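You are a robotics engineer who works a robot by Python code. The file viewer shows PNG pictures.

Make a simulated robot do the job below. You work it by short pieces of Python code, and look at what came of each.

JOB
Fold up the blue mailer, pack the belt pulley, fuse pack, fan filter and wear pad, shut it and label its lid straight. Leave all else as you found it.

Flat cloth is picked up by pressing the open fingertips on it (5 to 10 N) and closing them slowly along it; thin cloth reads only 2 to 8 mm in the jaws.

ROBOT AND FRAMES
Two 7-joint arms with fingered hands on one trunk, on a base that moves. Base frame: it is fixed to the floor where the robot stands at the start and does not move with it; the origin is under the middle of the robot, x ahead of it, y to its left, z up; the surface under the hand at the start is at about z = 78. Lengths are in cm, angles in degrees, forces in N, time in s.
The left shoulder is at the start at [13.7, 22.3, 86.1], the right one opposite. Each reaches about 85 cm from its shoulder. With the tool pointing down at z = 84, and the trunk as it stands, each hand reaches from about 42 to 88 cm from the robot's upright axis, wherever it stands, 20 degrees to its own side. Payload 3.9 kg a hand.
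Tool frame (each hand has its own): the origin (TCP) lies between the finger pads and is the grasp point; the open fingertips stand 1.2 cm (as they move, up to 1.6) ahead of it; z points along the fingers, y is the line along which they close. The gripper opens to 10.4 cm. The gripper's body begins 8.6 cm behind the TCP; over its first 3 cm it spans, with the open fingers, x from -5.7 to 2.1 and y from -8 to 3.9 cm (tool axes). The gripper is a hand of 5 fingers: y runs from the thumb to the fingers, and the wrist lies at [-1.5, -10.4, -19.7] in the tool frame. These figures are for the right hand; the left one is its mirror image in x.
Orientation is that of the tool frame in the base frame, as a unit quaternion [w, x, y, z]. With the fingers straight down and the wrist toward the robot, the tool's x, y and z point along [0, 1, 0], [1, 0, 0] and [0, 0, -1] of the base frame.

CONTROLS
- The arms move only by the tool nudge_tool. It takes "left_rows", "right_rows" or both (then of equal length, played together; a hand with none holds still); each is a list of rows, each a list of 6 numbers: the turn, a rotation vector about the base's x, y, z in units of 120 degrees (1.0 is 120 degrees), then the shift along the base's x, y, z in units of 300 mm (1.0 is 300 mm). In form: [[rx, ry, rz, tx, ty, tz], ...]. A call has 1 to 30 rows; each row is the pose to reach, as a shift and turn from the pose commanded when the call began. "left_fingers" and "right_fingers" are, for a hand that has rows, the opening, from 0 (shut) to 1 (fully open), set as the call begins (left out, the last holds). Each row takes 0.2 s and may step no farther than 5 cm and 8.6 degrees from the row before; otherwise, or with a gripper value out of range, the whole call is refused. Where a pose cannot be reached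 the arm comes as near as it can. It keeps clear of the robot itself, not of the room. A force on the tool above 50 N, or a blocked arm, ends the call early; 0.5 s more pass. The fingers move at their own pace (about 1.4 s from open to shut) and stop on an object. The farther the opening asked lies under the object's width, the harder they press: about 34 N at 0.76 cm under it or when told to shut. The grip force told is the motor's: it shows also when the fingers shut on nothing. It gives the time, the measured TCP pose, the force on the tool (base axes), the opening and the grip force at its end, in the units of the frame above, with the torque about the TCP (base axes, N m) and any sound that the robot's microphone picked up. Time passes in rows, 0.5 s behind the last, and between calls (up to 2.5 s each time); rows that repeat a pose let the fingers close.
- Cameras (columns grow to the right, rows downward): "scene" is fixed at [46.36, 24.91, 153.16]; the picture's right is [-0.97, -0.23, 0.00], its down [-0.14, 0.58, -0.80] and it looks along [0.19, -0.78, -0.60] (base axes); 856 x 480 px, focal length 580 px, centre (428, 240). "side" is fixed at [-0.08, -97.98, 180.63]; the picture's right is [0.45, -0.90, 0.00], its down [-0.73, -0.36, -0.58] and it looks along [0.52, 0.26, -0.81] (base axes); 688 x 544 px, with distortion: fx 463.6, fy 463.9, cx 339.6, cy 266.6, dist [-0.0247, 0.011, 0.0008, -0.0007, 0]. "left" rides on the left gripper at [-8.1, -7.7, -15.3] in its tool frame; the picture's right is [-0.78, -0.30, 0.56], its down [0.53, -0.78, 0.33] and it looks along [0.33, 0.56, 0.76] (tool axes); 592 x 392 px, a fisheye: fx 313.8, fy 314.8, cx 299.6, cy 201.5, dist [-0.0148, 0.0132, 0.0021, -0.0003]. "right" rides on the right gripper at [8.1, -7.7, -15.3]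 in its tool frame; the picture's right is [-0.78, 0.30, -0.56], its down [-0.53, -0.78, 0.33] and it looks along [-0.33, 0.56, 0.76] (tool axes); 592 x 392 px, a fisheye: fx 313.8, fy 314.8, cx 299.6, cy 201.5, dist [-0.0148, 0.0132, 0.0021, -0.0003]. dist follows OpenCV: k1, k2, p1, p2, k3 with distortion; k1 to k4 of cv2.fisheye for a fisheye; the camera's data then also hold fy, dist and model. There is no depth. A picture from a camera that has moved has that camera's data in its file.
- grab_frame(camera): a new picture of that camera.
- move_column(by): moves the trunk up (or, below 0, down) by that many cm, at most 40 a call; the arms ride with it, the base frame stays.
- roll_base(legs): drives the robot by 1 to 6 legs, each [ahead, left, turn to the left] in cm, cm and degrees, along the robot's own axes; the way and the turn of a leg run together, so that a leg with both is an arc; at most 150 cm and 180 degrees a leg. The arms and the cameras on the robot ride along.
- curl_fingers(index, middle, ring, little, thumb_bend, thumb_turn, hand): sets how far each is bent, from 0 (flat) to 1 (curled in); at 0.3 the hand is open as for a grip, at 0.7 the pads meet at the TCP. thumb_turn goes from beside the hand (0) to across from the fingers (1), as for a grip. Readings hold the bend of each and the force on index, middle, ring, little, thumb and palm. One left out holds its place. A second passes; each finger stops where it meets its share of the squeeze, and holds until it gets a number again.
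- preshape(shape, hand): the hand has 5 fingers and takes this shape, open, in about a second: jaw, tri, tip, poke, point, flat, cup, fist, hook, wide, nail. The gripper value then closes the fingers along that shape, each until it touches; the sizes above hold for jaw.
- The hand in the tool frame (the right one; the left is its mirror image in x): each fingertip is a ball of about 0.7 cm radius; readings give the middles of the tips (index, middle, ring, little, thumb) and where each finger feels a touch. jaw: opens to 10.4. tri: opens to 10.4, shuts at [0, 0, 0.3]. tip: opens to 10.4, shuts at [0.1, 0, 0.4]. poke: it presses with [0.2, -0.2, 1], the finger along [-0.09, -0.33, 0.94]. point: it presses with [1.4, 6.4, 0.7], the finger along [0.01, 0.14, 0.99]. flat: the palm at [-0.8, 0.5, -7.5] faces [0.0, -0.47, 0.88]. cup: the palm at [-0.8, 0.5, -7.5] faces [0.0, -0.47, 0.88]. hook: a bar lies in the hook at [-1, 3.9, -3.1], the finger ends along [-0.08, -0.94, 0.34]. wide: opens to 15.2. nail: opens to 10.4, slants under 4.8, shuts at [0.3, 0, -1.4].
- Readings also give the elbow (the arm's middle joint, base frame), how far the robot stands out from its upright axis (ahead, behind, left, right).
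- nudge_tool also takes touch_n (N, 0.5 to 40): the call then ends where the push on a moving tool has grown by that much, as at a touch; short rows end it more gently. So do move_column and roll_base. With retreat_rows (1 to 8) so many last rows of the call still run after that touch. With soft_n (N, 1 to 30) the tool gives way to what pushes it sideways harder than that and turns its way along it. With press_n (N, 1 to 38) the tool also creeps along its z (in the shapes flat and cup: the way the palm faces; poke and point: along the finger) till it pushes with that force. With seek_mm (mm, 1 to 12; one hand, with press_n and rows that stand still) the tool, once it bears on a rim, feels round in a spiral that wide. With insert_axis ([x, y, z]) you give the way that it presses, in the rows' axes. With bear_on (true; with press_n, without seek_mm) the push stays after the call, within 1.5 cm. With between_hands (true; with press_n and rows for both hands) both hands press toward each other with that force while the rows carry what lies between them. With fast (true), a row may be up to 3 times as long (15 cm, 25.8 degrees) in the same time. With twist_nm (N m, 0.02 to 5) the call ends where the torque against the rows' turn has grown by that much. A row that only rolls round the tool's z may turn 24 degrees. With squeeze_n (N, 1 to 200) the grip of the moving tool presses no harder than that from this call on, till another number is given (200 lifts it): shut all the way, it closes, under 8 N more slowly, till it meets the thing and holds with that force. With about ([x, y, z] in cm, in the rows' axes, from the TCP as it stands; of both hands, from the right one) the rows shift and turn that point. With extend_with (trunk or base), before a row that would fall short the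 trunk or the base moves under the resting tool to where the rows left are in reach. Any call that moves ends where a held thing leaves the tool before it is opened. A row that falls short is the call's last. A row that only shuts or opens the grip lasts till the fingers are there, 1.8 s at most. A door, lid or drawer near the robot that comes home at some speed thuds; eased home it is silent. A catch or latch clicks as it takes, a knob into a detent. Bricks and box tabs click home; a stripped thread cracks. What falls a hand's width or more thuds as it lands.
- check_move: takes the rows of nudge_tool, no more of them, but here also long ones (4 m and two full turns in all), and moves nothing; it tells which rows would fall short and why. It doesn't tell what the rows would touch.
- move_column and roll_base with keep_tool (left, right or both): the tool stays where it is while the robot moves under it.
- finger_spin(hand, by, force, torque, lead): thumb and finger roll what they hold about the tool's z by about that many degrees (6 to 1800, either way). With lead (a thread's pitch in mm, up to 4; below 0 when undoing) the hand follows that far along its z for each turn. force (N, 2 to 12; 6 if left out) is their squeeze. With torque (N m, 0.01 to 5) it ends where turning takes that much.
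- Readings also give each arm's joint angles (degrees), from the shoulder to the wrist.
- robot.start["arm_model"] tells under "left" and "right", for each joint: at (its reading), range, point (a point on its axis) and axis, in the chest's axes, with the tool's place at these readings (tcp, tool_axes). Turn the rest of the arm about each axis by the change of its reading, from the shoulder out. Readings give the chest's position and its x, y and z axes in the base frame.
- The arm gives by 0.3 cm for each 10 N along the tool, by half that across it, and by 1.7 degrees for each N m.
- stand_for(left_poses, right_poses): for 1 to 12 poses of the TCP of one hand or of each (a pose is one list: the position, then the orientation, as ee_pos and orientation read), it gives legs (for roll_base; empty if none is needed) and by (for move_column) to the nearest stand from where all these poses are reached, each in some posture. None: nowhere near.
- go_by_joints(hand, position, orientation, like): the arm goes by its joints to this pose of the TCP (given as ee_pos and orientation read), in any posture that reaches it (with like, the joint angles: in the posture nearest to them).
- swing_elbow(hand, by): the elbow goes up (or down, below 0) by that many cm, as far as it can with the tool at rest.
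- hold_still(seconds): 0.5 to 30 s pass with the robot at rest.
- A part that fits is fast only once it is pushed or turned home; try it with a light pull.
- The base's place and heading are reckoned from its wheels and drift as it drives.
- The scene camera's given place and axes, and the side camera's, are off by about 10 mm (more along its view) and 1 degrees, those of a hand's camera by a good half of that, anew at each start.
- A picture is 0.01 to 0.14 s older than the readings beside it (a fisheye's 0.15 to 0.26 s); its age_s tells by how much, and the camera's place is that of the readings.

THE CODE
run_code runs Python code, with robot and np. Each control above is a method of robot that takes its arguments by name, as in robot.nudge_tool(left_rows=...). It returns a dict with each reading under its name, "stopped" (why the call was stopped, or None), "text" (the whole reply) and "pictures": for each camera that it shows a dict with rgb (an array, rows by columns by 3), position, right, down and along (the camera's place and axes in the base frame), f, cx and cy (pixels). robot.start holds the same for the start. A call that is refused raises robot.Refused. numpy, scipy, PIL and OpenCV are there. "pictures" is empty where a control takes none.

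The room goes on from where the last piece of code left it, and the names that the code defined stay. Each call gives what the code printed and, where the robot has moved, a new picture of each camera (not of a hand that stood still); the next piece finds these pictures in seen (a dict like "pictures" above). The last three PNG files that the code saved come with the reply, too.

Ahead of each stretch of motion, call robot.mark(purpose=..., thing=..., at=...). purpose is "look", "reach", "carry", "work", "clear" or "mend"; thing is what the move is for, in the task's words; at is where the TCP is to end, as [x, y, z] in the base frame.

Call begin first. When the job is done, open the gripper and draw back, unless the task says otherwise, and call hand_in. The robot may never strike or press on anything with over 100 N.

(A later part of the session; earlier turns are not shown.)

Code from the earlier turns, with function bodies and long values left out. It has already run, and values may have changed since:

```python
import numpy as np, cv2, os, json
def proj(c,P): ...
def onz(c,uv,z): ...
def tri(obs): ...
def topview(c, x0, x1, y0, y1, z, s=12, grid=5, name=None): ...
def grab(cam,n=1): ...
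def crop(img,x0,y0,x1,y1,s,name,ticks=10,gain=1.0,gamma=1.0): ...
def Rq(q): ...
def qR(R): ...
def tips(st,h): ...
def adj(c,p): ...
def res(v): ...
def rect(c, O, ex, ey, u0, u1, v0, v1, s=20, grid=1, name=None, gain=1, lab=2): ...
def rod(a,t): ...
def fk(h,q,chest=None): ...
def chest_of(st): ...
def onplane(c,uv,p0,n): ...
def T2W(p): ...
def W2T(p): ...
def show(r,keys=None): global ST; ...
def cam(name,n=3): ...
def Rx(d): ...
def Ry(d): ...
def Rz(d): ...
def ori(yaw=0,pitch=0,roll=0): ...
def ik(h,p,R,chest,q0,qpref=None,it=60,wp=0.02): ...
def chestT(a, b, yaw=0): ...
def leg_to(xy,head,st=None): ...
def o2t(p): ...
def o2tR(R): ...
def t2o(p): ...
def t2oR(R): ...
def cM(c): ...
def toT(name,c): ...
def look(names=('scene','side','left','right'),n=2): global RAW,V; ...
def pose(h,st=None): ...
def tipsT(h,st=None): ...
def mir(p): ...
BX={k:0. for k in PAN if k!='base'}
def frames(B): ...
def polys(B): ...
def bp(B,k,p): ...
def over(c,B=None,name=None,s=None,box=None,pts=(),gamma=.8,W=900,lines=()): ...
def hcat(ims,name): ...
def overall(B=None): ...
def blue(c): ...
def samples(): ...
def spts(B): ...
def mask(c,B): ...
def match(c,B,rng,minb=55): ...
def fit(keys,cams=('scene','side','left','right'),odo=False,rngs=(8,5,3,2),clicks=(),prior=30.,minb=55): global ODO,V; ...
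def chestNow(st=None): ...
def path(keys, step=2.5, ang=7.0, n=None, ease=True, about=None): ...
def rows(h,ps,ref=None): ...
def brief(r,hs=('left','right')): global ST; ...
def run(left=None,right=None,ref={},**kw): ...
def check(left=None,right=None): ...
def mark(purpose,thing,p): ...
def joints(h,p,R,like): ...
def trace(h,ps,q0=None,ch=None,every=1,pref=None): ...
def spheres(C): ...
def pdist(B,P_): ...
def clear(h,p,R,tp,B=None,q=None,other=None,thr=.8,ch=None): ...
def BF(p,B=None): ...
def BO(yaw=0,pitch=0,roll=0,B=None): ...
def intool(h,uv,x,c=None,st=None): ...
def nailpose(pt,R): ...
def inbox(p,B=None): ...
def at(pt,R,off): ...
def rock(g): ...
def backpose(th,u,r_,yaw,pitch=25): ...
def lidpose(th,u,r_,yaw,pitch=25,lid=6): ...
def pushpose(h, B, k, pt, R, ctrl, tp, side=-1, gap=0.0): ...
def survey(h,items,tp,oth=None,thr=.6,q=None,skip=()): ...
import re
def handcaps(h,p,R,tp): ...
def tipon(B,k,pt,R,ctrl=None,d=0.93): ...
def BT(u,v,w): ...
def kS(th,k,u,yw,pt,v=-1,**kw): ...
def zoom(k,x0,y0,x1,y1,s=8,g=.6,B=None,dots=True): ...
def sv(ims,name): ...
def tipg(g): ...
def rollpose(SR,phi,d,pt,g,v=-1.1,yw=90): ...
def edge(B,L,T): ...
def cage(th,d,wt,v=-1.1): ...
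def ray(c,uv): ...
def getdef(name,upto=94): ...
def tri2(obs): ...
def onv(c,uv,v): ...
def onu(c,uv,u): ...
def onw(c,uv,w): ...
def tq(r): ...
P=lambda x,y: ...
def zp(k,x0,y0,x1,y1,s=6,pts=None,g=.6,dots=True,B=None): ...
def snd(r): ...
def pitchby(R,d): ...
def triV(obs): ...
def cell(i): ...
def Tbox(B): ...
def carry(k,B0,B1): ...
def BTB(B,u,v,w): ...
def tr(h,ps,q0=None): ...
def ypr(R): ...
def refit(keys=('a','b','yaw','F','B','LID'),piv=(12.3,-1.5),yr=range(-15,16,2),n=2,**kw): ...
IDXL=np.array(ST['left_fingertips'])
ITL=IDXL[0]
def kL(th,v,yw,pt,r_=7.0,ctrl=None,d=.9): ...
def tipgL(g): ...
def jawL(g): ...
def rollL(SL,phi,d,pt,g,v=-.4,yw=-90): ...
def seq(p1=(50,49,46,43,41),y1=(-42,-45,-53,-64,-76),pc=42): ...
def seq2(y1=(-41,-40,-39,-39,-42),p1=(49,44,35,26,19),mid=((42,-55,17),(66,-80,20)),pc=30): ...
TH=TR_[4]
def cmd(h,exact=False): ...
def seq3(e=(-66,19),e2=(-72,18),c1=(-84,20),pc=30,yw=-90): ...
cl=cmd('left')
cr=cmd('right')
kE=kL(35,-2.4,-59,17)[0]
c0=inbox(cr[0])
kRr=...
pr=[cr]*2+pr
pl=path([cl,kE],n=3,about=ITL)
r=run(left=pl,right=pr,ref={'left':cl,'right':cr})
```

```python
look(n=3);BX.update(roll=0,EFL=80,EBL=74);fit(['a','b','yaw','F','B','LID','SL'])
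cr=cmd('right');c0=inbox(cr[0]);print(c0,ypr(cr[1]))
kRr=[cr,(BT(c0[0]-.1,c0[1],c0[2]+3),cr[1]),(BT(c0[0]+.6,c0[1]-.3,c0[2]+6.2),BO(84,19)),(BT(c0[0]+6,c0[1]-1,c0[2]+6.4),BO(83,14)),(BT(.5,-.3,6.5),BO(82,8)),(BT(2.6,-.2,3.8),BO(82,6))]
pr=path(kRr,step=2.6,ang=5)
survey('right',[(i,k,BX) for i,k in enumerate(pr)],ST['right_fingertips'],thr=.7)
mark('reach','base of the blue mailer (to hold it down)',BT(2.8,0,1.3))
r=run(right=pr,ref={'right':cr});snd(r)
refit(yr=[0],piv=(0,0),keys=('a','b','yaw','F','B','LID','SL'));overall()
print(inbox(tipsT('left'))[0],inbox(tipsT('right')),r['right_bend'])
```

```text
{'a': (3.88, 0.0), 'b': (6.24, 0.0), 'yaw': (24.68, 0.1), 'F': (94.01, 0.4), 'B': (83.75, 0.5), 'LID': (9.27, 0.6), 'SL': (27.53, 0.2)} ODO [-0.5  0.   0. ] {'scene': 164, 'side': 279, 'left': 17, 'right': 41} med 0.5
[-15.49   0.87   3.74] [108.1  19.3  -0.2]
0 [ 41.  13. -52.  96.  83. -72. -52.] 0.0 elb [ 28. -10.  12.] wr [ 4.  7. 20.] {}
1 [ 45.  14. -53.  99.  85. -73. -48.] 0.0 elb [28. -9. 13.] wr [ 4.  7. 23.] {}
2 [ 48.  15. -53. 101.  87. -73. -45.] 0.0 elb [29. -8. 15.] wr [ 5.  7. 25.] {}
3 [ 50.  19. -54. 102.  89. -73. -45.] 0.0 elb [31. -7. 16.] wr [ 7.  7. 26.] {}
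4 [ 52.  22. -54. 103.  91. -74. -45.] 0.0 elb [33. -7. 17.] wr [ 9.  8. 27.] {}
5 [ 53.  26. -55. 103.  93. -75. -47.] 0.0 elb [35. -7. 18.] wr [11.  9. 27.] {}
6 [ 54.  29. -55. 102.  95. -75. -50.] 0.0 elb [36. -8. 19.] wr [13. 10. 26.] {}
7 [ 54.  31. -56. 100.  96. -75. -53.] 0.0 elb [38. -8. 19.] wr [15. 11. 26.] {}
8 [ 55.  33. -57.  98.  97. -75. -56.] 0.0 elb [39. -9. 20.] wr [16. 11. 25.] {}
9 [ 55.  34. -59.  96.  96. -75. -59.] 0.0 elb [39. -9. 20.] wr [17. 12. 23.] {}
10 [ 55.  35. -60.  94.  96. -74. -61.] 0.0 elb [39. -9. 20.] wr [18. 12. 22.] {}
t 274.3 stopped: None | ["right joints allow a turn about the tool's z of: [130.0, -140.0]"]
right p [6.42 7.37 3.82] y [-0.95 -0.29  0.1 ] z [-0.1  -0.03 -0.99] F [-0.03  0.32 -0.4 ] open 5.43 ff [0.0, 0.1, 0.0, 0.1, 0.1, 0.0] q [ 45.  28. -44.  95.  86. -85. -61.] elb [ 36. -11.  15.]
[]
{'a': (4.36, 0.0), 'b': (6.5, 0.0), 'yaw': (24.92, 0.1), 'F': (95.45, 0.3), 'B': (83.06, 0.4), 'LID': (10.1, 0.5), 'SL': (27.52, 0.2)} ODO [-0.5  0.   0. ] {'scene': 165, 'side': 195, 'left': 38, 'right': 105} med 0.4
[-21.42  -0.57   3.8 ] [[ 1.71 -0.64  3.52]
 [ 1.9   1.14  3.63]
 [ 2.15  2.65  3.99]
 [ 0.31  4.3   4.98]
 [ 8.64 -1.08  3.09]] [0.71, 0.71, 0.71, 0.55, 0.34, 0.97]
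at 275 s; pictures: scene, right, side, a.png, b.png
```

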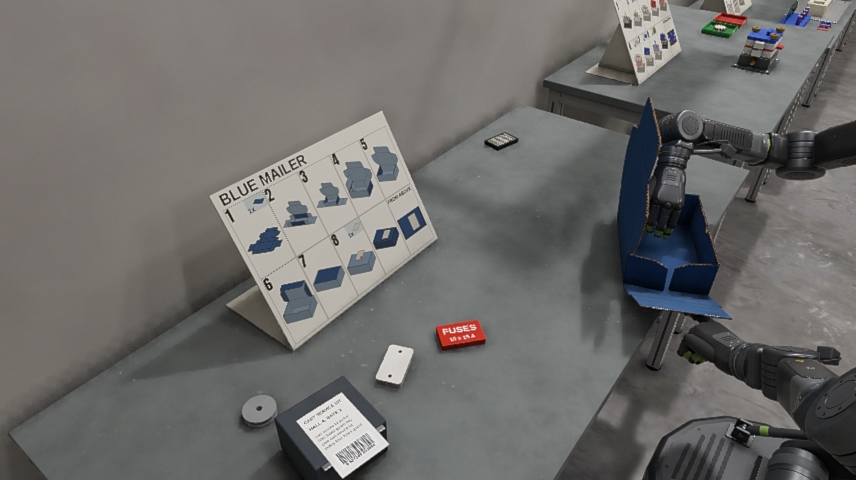

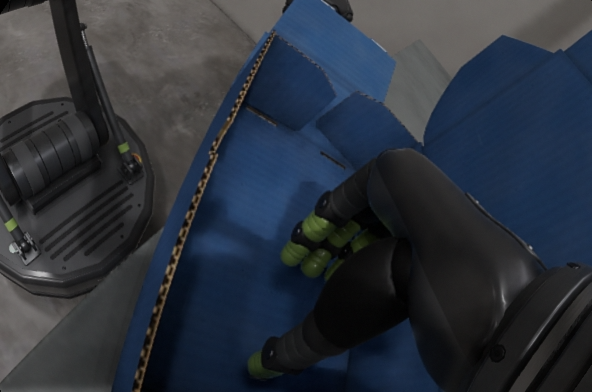

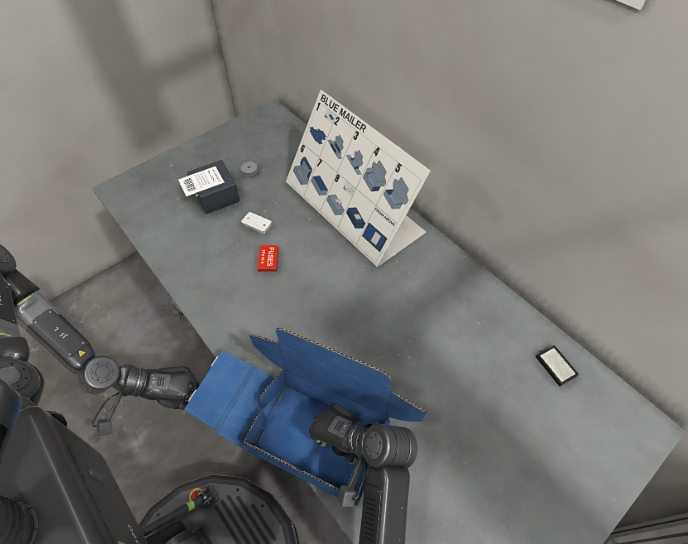

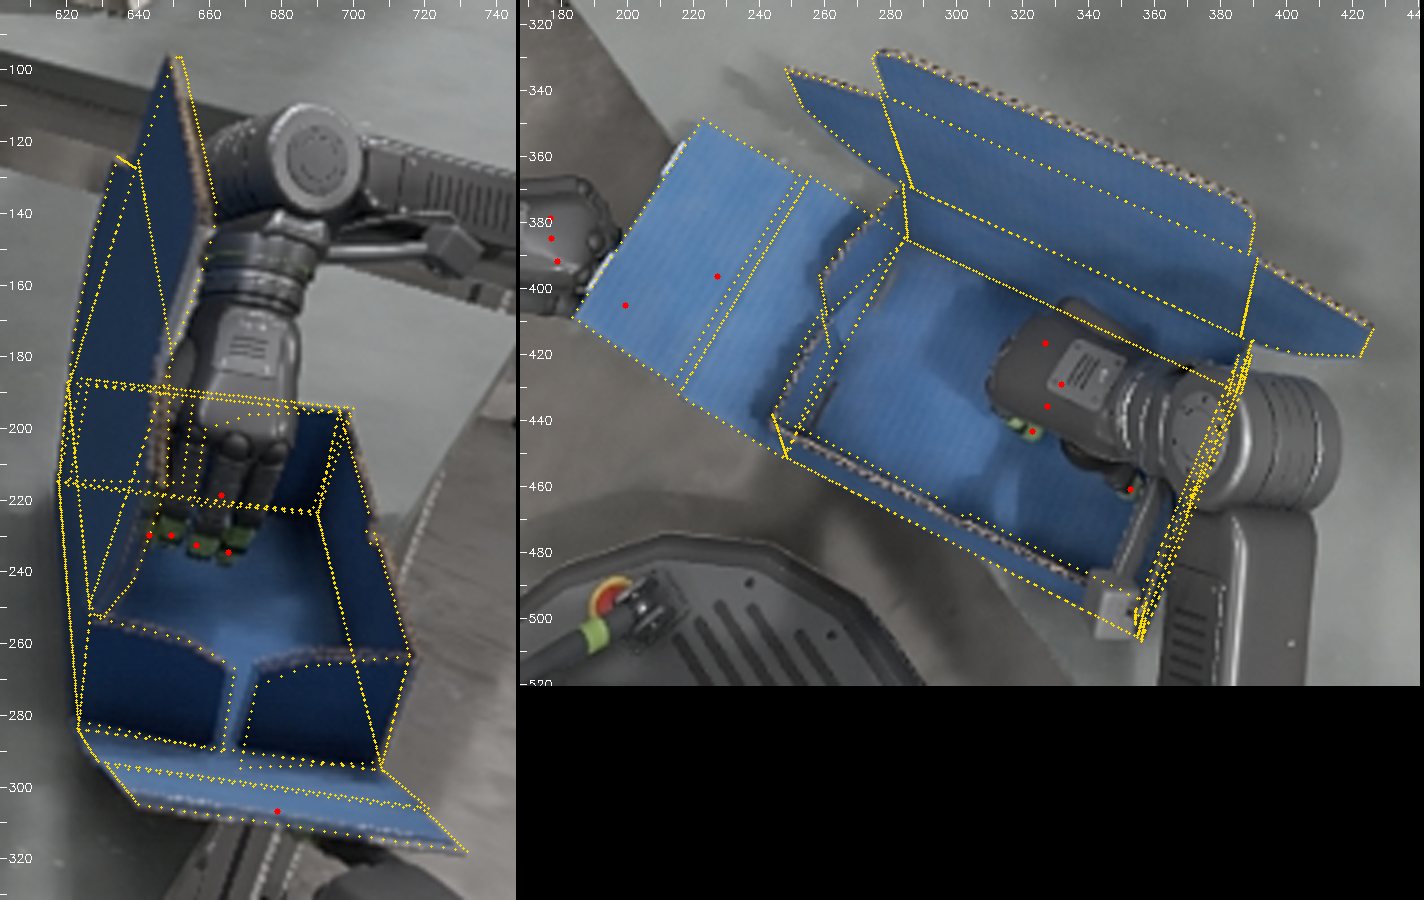

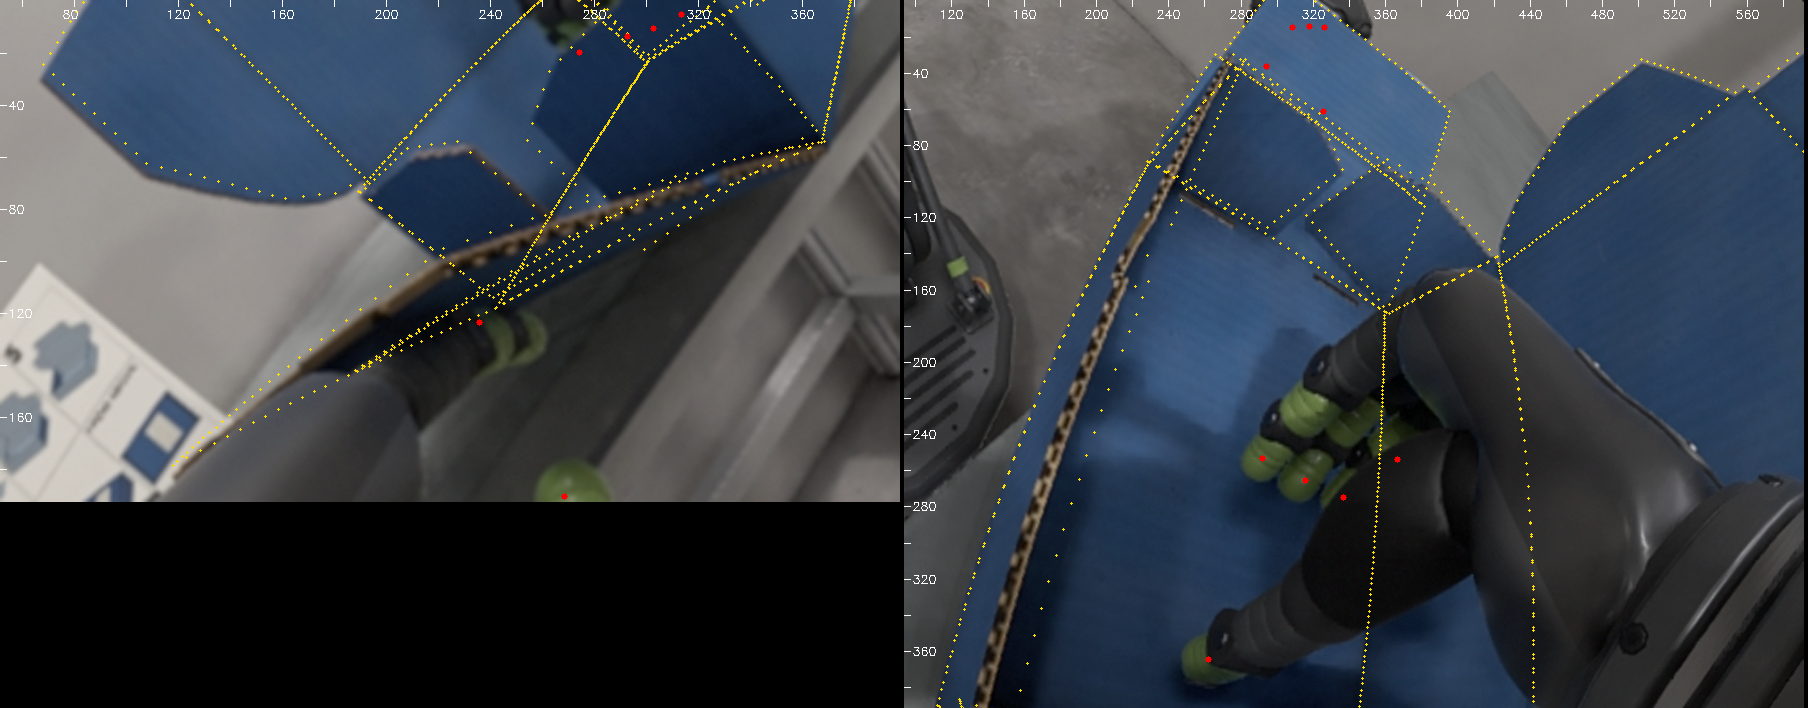

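```python
BX['F']=88;BX['B']=84;BX['LID']=9
cr=cmd('right');k=(BT(2.5,-.2,2.2),BO(82,6))
pr=path([cr,k],n=3,ease=False)+[k]*7
mark('work','base of the blue mailer (held down)',BT(2.5,-.2,1.2))
r=run(right=pr,ref={'right':cr},right_fingers=0.0,squeeze_n=20,press_n=14,bear_on=True,insert_axis=[0,0,-1]);snd(r)
print(inbox(tipsT('right')),r['right_bend'],r.get('right_touch'))
cl=cmd('left');print(ST['left_fingertips'][0],inbox(tipsT('left'))[0],ypr(cl[1]))
def seq4(pc=26,yw=-90):
    S=[kL(27,-1,-63,17),kL(40,-1.2,-64,15),kL(55,-1.5,-70,11,7.2),kL(70,-1.8,-82,8,7.4),kL(72,-2,-88,9,12.5)]
    S+=[rollL(72,20,4.3,17,1.,yw=yw)[:2],rollL(72,62,4.5,pc,.58,yw=yw)[:2],rollL(72,97,4.5,pc+2,.58,yw=yw)[:2]]
    for u,w,pt,g in[(-8.15,9.6,pc+2,.58),(-7.8,8.3,27,.43),(-8,6.15,17,.43),(-9.7,4.5,6,.23),(-11.2,3.8,0,.05),(-11.2,3.8,-15,.05)]: S.append((at(BT(u,-.4,w),BO(yw,pt),tipgL(g)),BX))
    return S
S=[k for k,_ in seq4()]
print(robot.check_move(left_rows=rows('left',path([cl]+S,n=30,ease=False),cl))['text'].split('left fingertips')[0][:200])
e,Q=tr('left',path([cl]+S,n=72,ease=False));print(round(e,1));print(Q[::6].round())
```

```text
t 277.5 stopped: None | ["right joints allow a turn about the tool's z of: [150.0, -130.0]"]
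right p [6.84 7.42 1.67] y [-0.95 -0.29  0.09] z [-0.09 -0.02 -1.  ] F [ 5.58  1.2  12.2 ] open 0.74 ff [0.0, 0.1, 0.1, 0.0, 12.4, 0.1] q [ 43.  28. -45.  93.  85. -84. -63.] elb [ 37. -11.  15.]
[]
[[ 2.25 -0.77  1.32]
 [ 2.4   0.9   1.41]
 [ 2.63  2.59  1.73]
 [-0.73  4.68  3.27]
 [ 4.87 -0.48  1.  ]] [0.7, 0.71, 0.71, 0.45, 0.6, 1.0] [None, None, None, None, [0.2, -2.73, 1.31]]
[-0.55, 9.56, -2.34] [-21.7   -0.52   3.24] [-37.4  17.3  -0.3]
every row is in reach

0.4
[[  48.   81. -112.  138.  -46.  -34.   96.]
 [  42.   81.  -98.  142.  -21.  -33.   74.]
 [  51.   82.  -93.  142.   21.  -27.   37.]
 [  58.   84.  -90.  141.   54.  -27.    7.]
 [  60.   88.  -83.  142.   78.  -28.  -13.]
 [  59.   83.  -79.  143.   76.  -27.   -7.]
 [  55.   76.  -76.  140.   65.  -23.    1.]
 [  48.   69.  -74.  136.   53.  -19.    7.]
 [  44.   60.  -71.  132.   47.  -23.   11.]
 [  47.   55.  -72.  131.   48.  -37.   12.]
 [  52.   50.  -73.  130.   52.  -52.   13.]
 [  58.   43.  -75.  127.   56.  -66.   15.]]
at 278 s; pictures: scene, right, side
```

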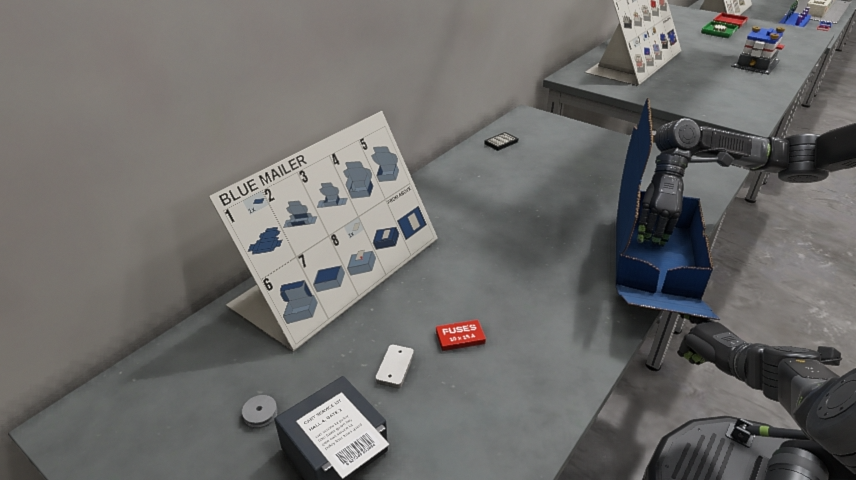

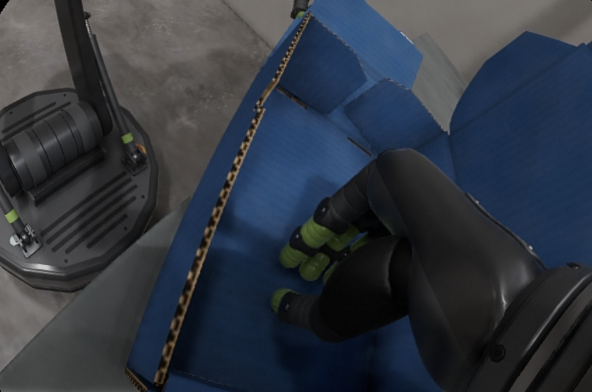

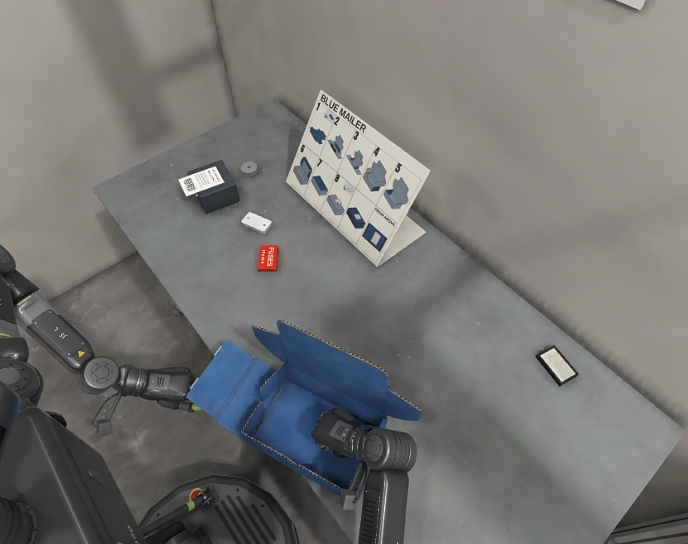

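```python
BX.update(a=BX['a']-1.1,b=BX['b']-.3,yaw=BX['yaw']-1.5,SL=34)
refit(yr=range(-3,4,1),piv=(3,0),keys=('a','b','yaw','B','LID','SL','roll'),n=3);overall()
print(inbox(tipsT('left'))[0],inbox(tipsT('right')))
```

```text
{'a': (3.09, 0.0), 'b': (6.79, 0.0), 'yaw': (21.87, 0.1), 'B': (82.43, 0.3), 'LID': (10.7, 0.5), 'SL': (29.99, 0.3), 'roll': (-0.14, 0.1)} ODO [-0.5  0.   0. ] {'scene': 173, 'side': 211, 'left': 42, 'right': 121} med 0.36
[-20.57  -2.42   3.24] [[ 3.36 -1.39  1.32]
 [ 3.42  0.28  1.41]
 [ 3.56  1.98  1.73]
 [ 0.09  3.89  3.27]
 [ 5.96 -0.96  1.  ]]
at 278 s; pictures: a.png, b.png
```

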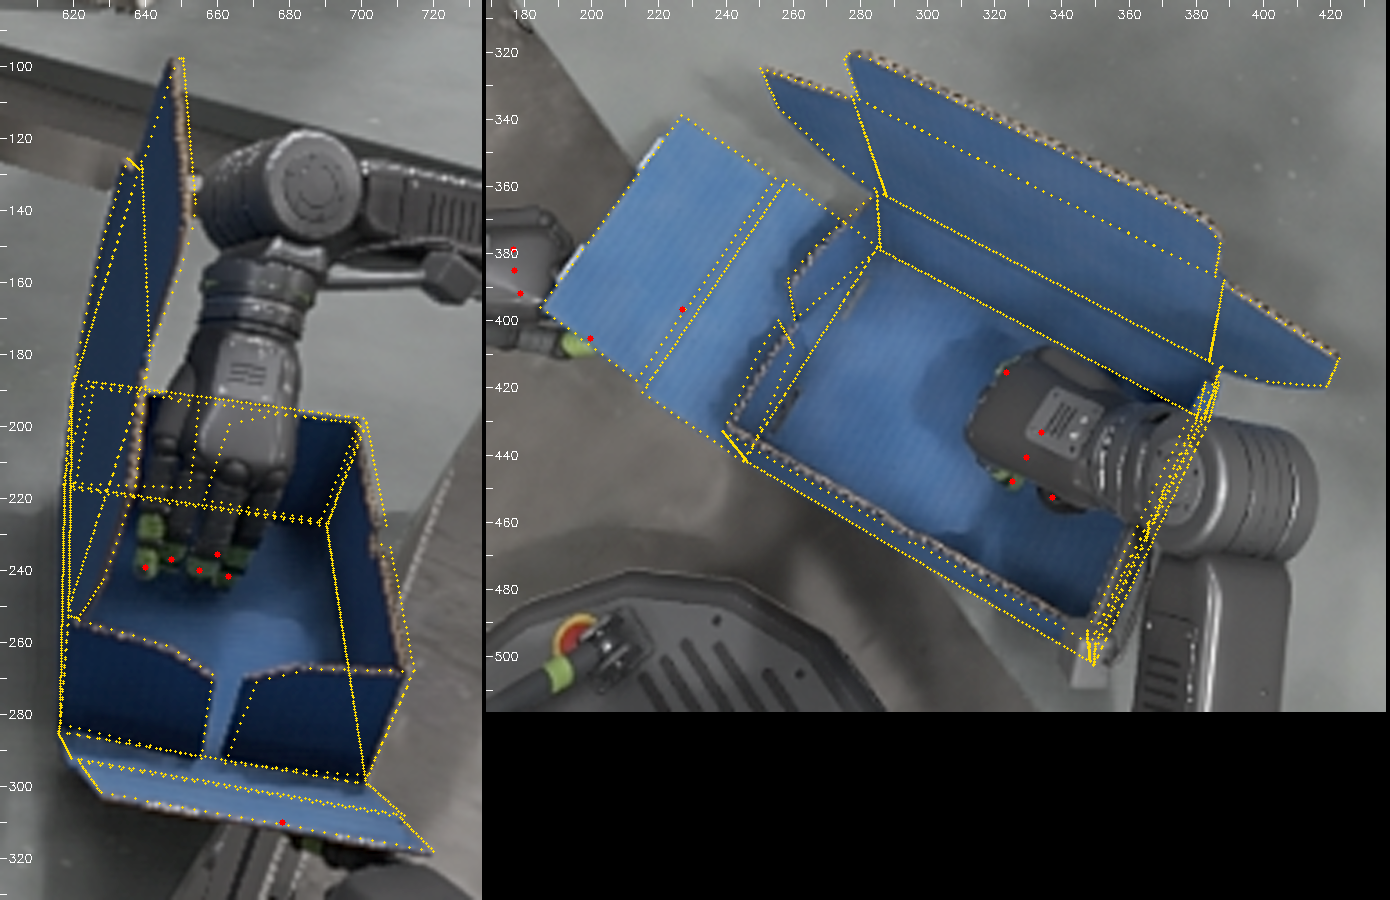

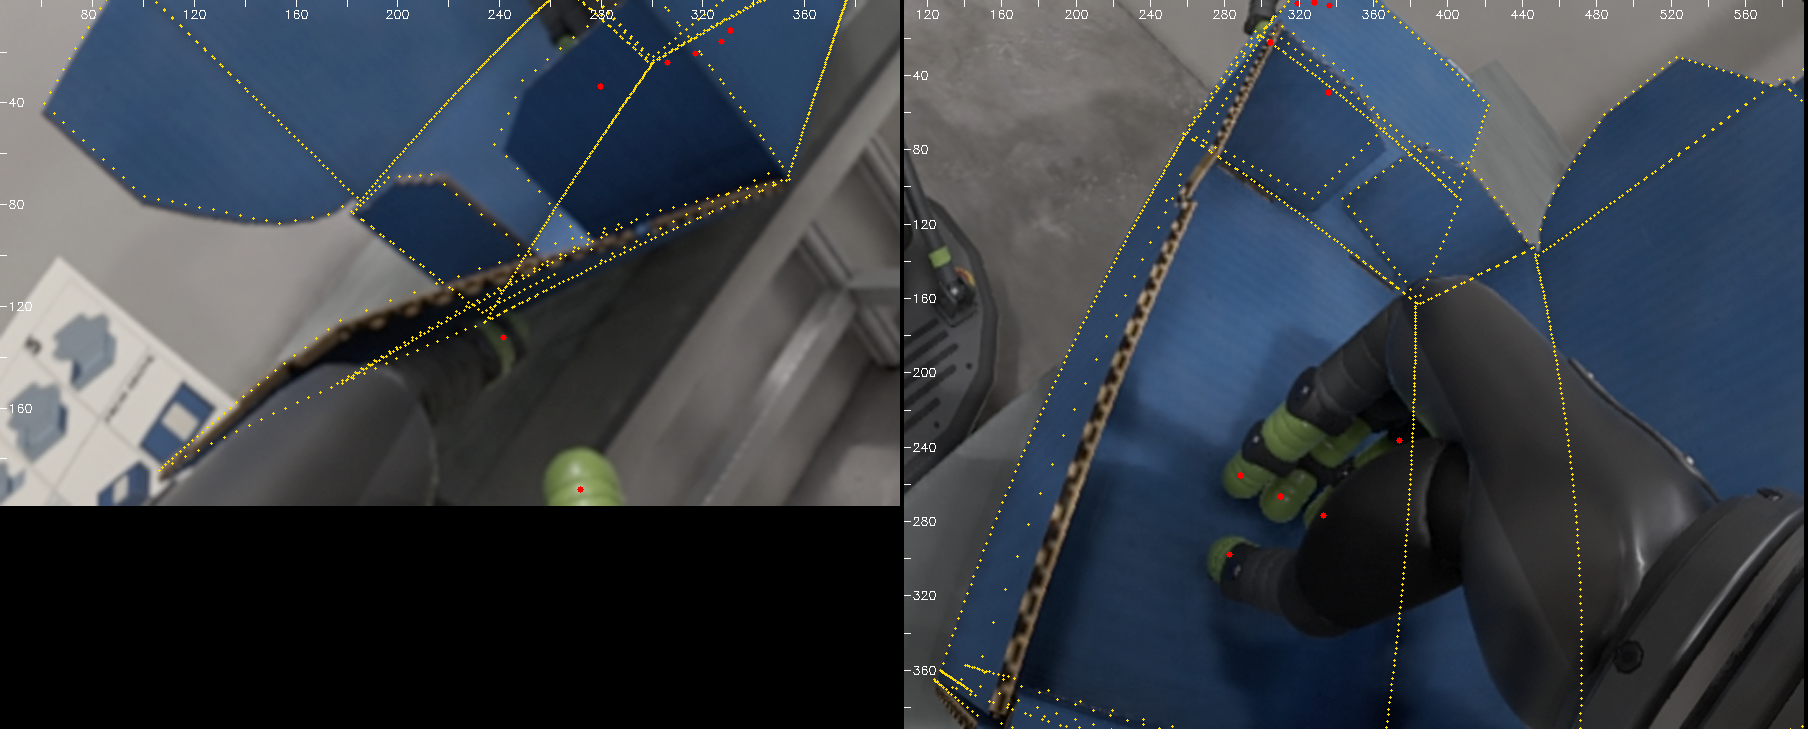

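```python
BX['F']=91;BX['roll']=0
cl=cmd('left')
S=[kL(36,-2.2,-61,16,7.4),kL(46,-2,-64,14,7.1),kL(58,-1.9,-71,11,7.2),kL(72,-1.9,-81,9,7.6),kL(75,-2,-88,11,12.3)]
pl=path([cl]+[k for k,_ in S],step=1.0,ang=3.5,about=ITL);print(len(pl))
survey('left',[(B_['SL'],k,B_) for k,B_ in S],IDXL,thr=.5)
t=robot.check_move(left_rows=rows('left',pl,cl))['text'];print(t[:120])
if t.startswith('every row'):
    mark('work','left side wall of the blue mailer',pl[-1][0])
    r=run(left=pl,ref={'left':cl},touch_n=5.5);brief(r,['right']);snd(r)
    print(inbox(tipsT('left'))[0],r.get('left_touch'),r['right_bend'],inbox(tipsT('right')))
    BX.update(SL=66,TL=4,IL=4,EFL=88,EBL=86)
    refit(yr=[0],keys=('a','b','yaw','B','LID','SL','TL'));overall()
```

```text
14
36 [  47.   83. -107.  139.  -37.  -30.   90.] 0.0 elb [-55. -27.  32.] wr [-31. -19.  15.] {'f0/SL': 0.1, 'f0/TL': 0.2, 'f0/IL': 0.2}
46 [  47.   84. -102.  140.  -21.  -27.   76.] 0.0 elb [-55. -27.  32.] wr [-31. -18.  16.] {'f0/SL': 0.2, 'f0/TL': 0.3, 'f0/IL': 0.4}
58 [ 55.  85. -99. 140.  12. -22.  45.] 0.0 elb [-55. -27.  33.] wr [-31. -14.  19.] {'f0/SL': 0.1, 'f0/TL': 0.4}
72 [  66.   83. -100.  136.   56.  -22.    4.] 0.0 elb [-55. -25.  33.] wr [-32. -10.  21.] {'f0/SL': 0.1, 'f0/TL': 0.2}
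75 [ 71.  87. -96. 135.  92. -27. -30.] 0.0 elb [-55. -27.  35.] wr [-34.  -8.  25.] {'f0/IL': 0.1}
every row is in reach
left fingertips at the last pose, as now bent (base frame): [[20.3, -64.1, 89.7], [21.8, -53.4, 91
t 282.9 stopped: None | ["left joints allow a turn about the tool's z of: [220.0, 0.0]"]
left p [-20.36  -3.76   7.56] y [0.9  0.4  0.19] z [ 0.18  0.08 -0.98] F [-0.85  0.72  0.3 ] open 4.81 ff [0.8, 0.0, 0.1, 0.0, 0.0, 0.1] q [  98.   87. -122.  136.   94.  -26.  -32.] elb [-55. -27.  36.]
t 282.9 stopped: None | ["left joints allow a turn about the tool's z of: [220.0, 0.0]"]
right p [6.76 7.45 1.23] y [-0.95 -0.29  0.1 ] z [-0.1  -0.02 -0.99] F [ 4.36  1.01 14.9 ] open 0.0 ff [0.0, 0.0, 0.0, 0.0, 27.8, 0.0] q [ 43.  28. -45.  93.  85. -84. -64.] elb [ 36. -11.  14.]
[]
[-16.9   -1.95  11.39] [[-1.09, 10.13, -1.96], None, None, None, None] [0.71, 0.71, 0.71, 0.44, 0.71, 1.0] [[ 3.28 -1.43  0.89]
 [ 3.49  0.32  0.87]
 [ 3.62  2.01  1.28]
 [ 0.06  3.94  2.91]
 [ 3.84 -0.67  1.09]]
{'a': (2.27, 0.0), 'b': (6.81, 0.0), 'yaw': (20.13, 0.1), 'B': (82.02, 0.3), 'LID': (10.2, 0.5), 'SL': (85.84, 1.9), 'TL': (-15.0, 3.8)} ODO [-0.5  0.   0. ] {'scene': 178, 'side': 213, 'left': 178, 'right': 89} med 0.6
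at 283 s; pictures: scene, right, left, side, a.png, b.png
```

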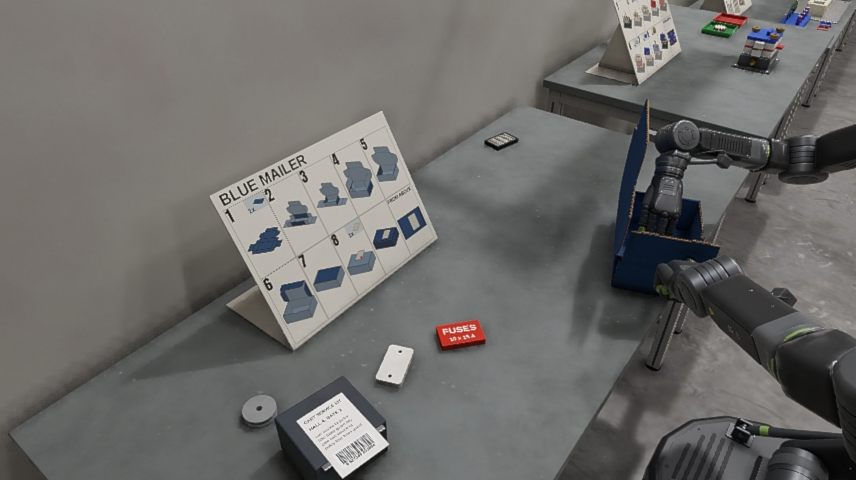

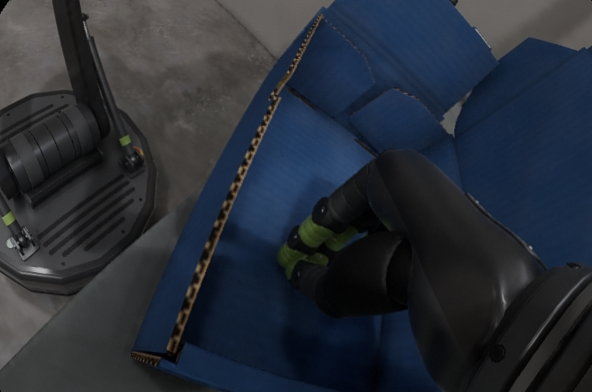

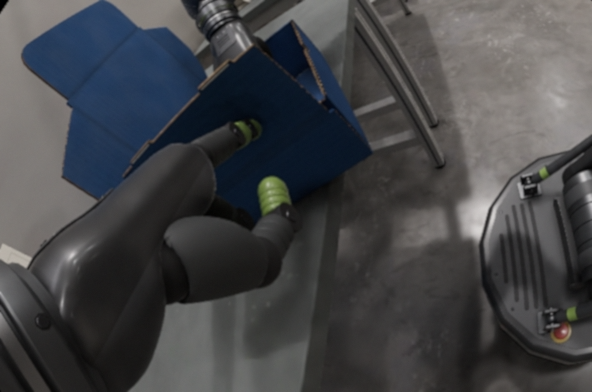

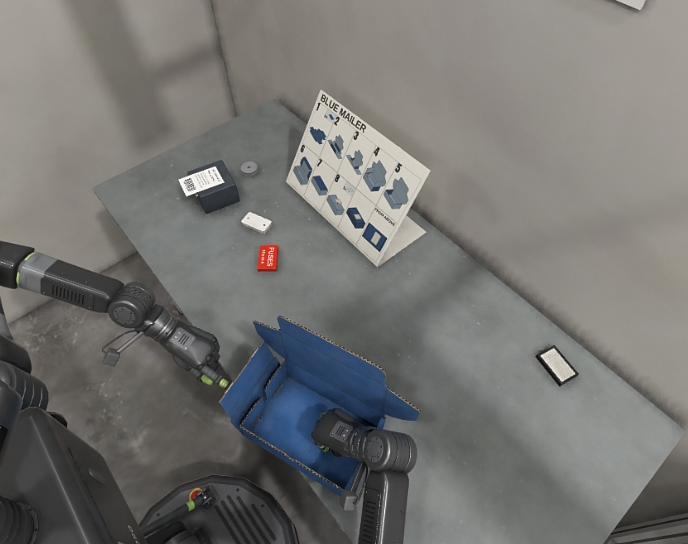

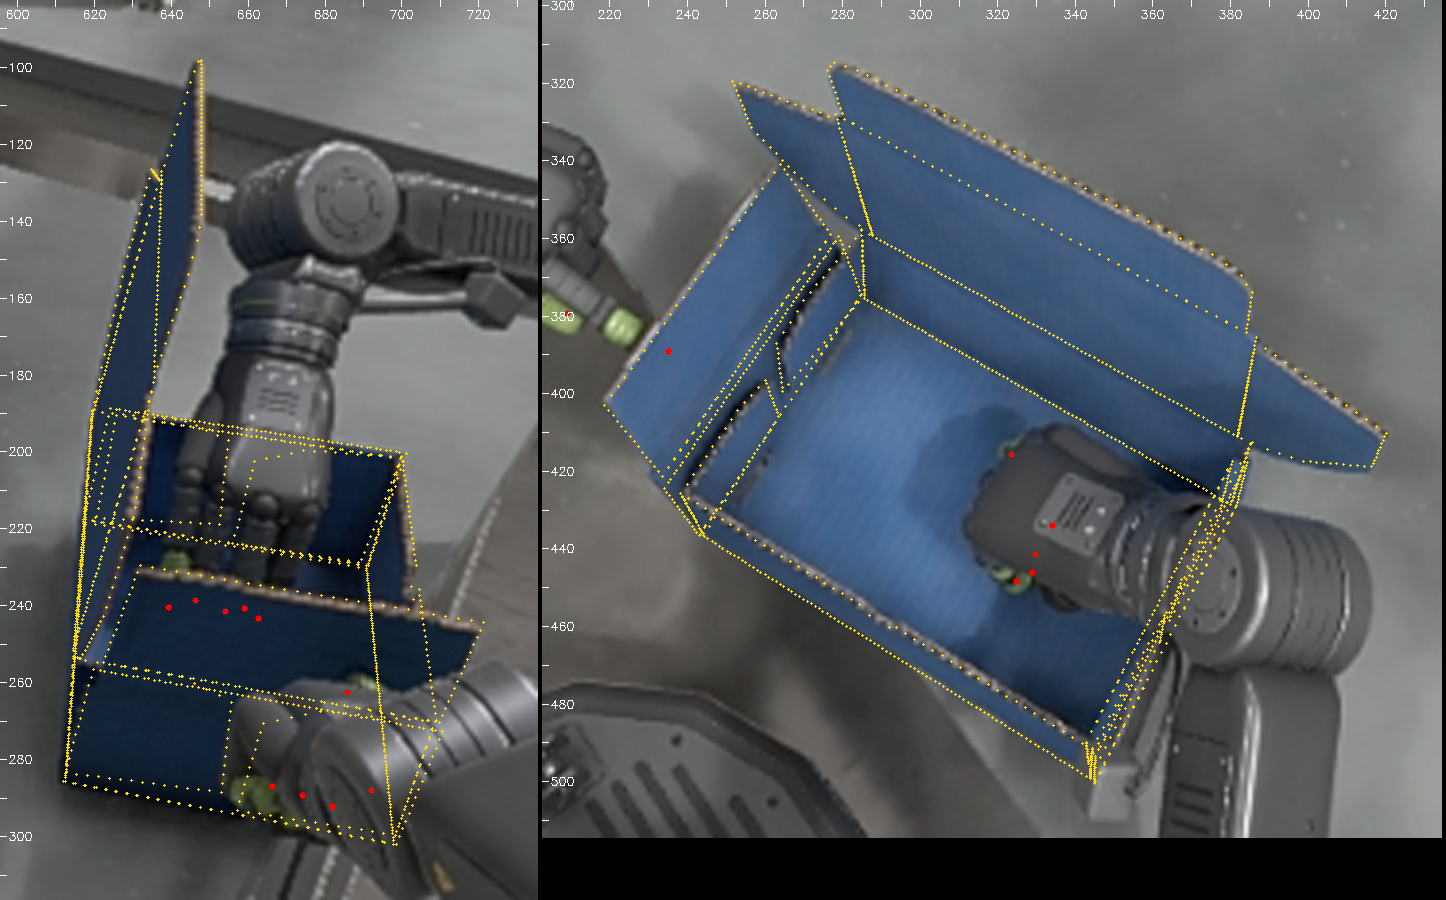

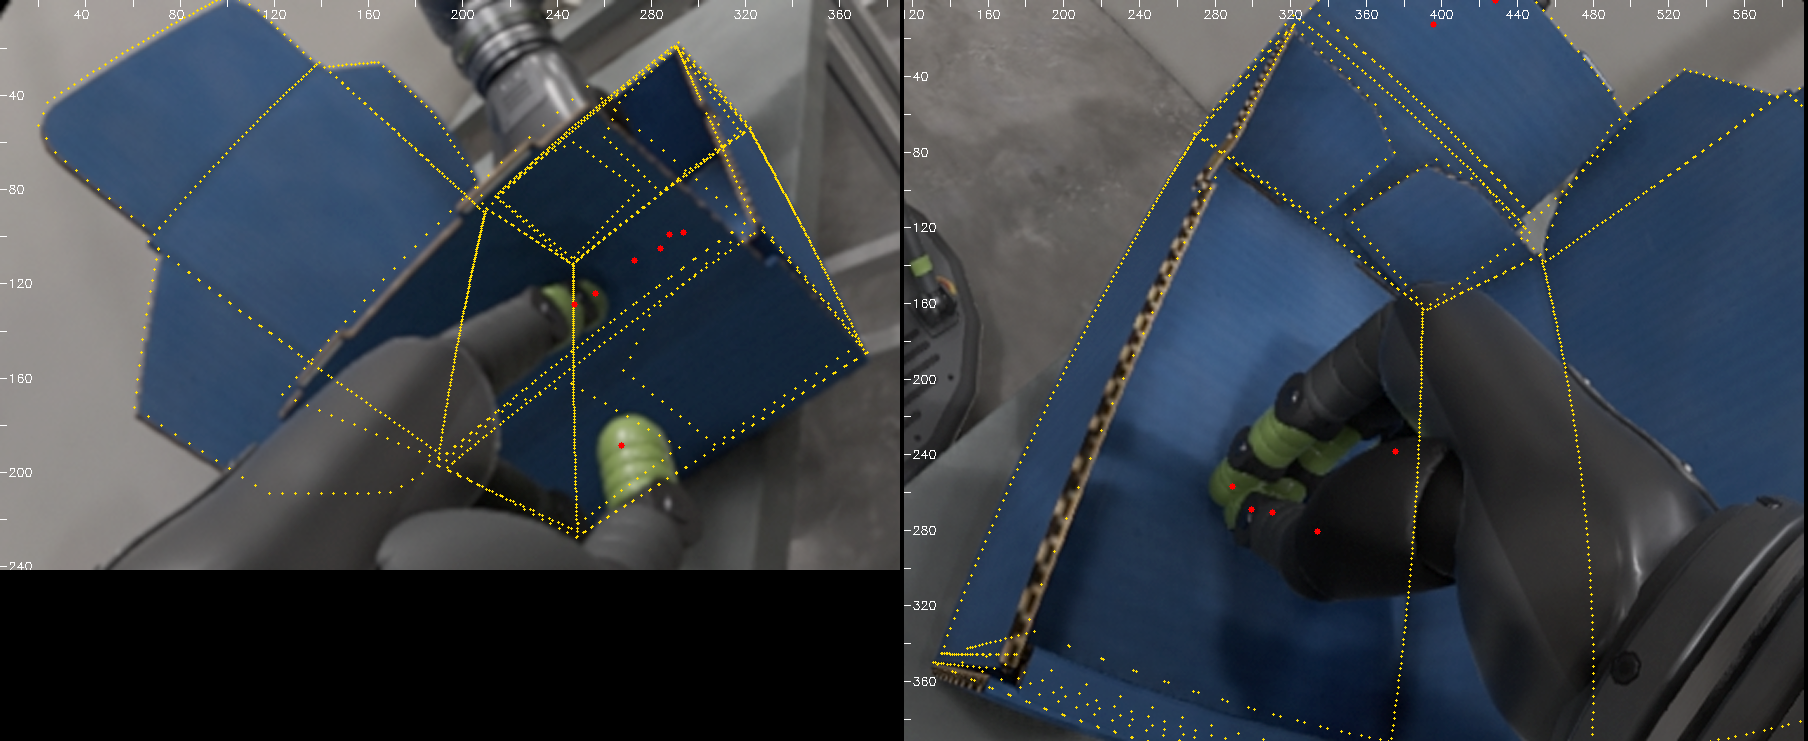

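```python
BX.update(SL=77,TL=1,IL=1,B=84,LID=8.3)
mark('work','left inner wall of the blue mailer',BT(-12.2,-1.5,4))
r=robot.preshape(shape='jaw',hand='left');brief(r);snd(r)
print(r['left_fingertips'],r.get('left_touch'));print(inbox(tipsT('left')))
look(n=2)
for s in(50,56,62,68,74):
    print(s,sum(len(match(V[k],dict(BX,SL=s),2,55)[0]) for k in('scene','side','left')))
BX['SL']=60;fit(['a','b','yaw','B','LID','SL']);overall()
```

```text
t 284.0 stopped: None | []
left p [-20.35  -3.78   7.51] y [0.9  0.4  0.19] z [ 0.18  0.08 -0.98] F [-0.6  -0.37 -0.3 ] open 9.55 ff [0.1, 0.6, 0.1, 0.1, 0.1, 0.0] q [  98.   87. -122.  136.   94.  -26.  -32.] elb [-55. -27.  35.]
right p [6.76 7.45 1.23] y [-0.95 -0.29  0.1 ] z [-0.1  -0.02 -0.99] F [ 4.57  0.77 15.1 ] open 0.0 ff [0.0, 0.0, 0.1, 0.0, 27.5, 0.1] q [ 43.  28. -45.  93.  85. -84. -64.] elb [ 36. -11.  14.]
[]
[[-0.55, 6.13, 0.24], [1.12, 4.97, 0.56], [2.68, 5.46, 0.17], [4.43, 4.78, -1.36], [-0.04, -5.6, 0.22]] [None, [0.95, 6.95, -4.11], None, None, None]
[[-18.79  -2.32   8.46]
 [-19.97  -0.72   7.92]
 [-19.67   0.86   8.4 ]
 [-20.74   2.55   9.77]
 [-30.32  -2.54   6.21]]
50 520
56 533
62 539
68 554
74 527
{'a': (2.27, 0.0), 'b': (6.82, 0.0), 'yaw': (20.1, 0.1), 'B': (82.27, 0.4), 'LID': (9.97, 0.5), 'SL': (66.51, 0.4)} ODO [-0.5  0.   0. ] {'scene': 184, 'side': 226, 'left': 179, 'right': 100} med 0.58
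at 284 s; pictures: scene, left, side, a.png, b.png
```

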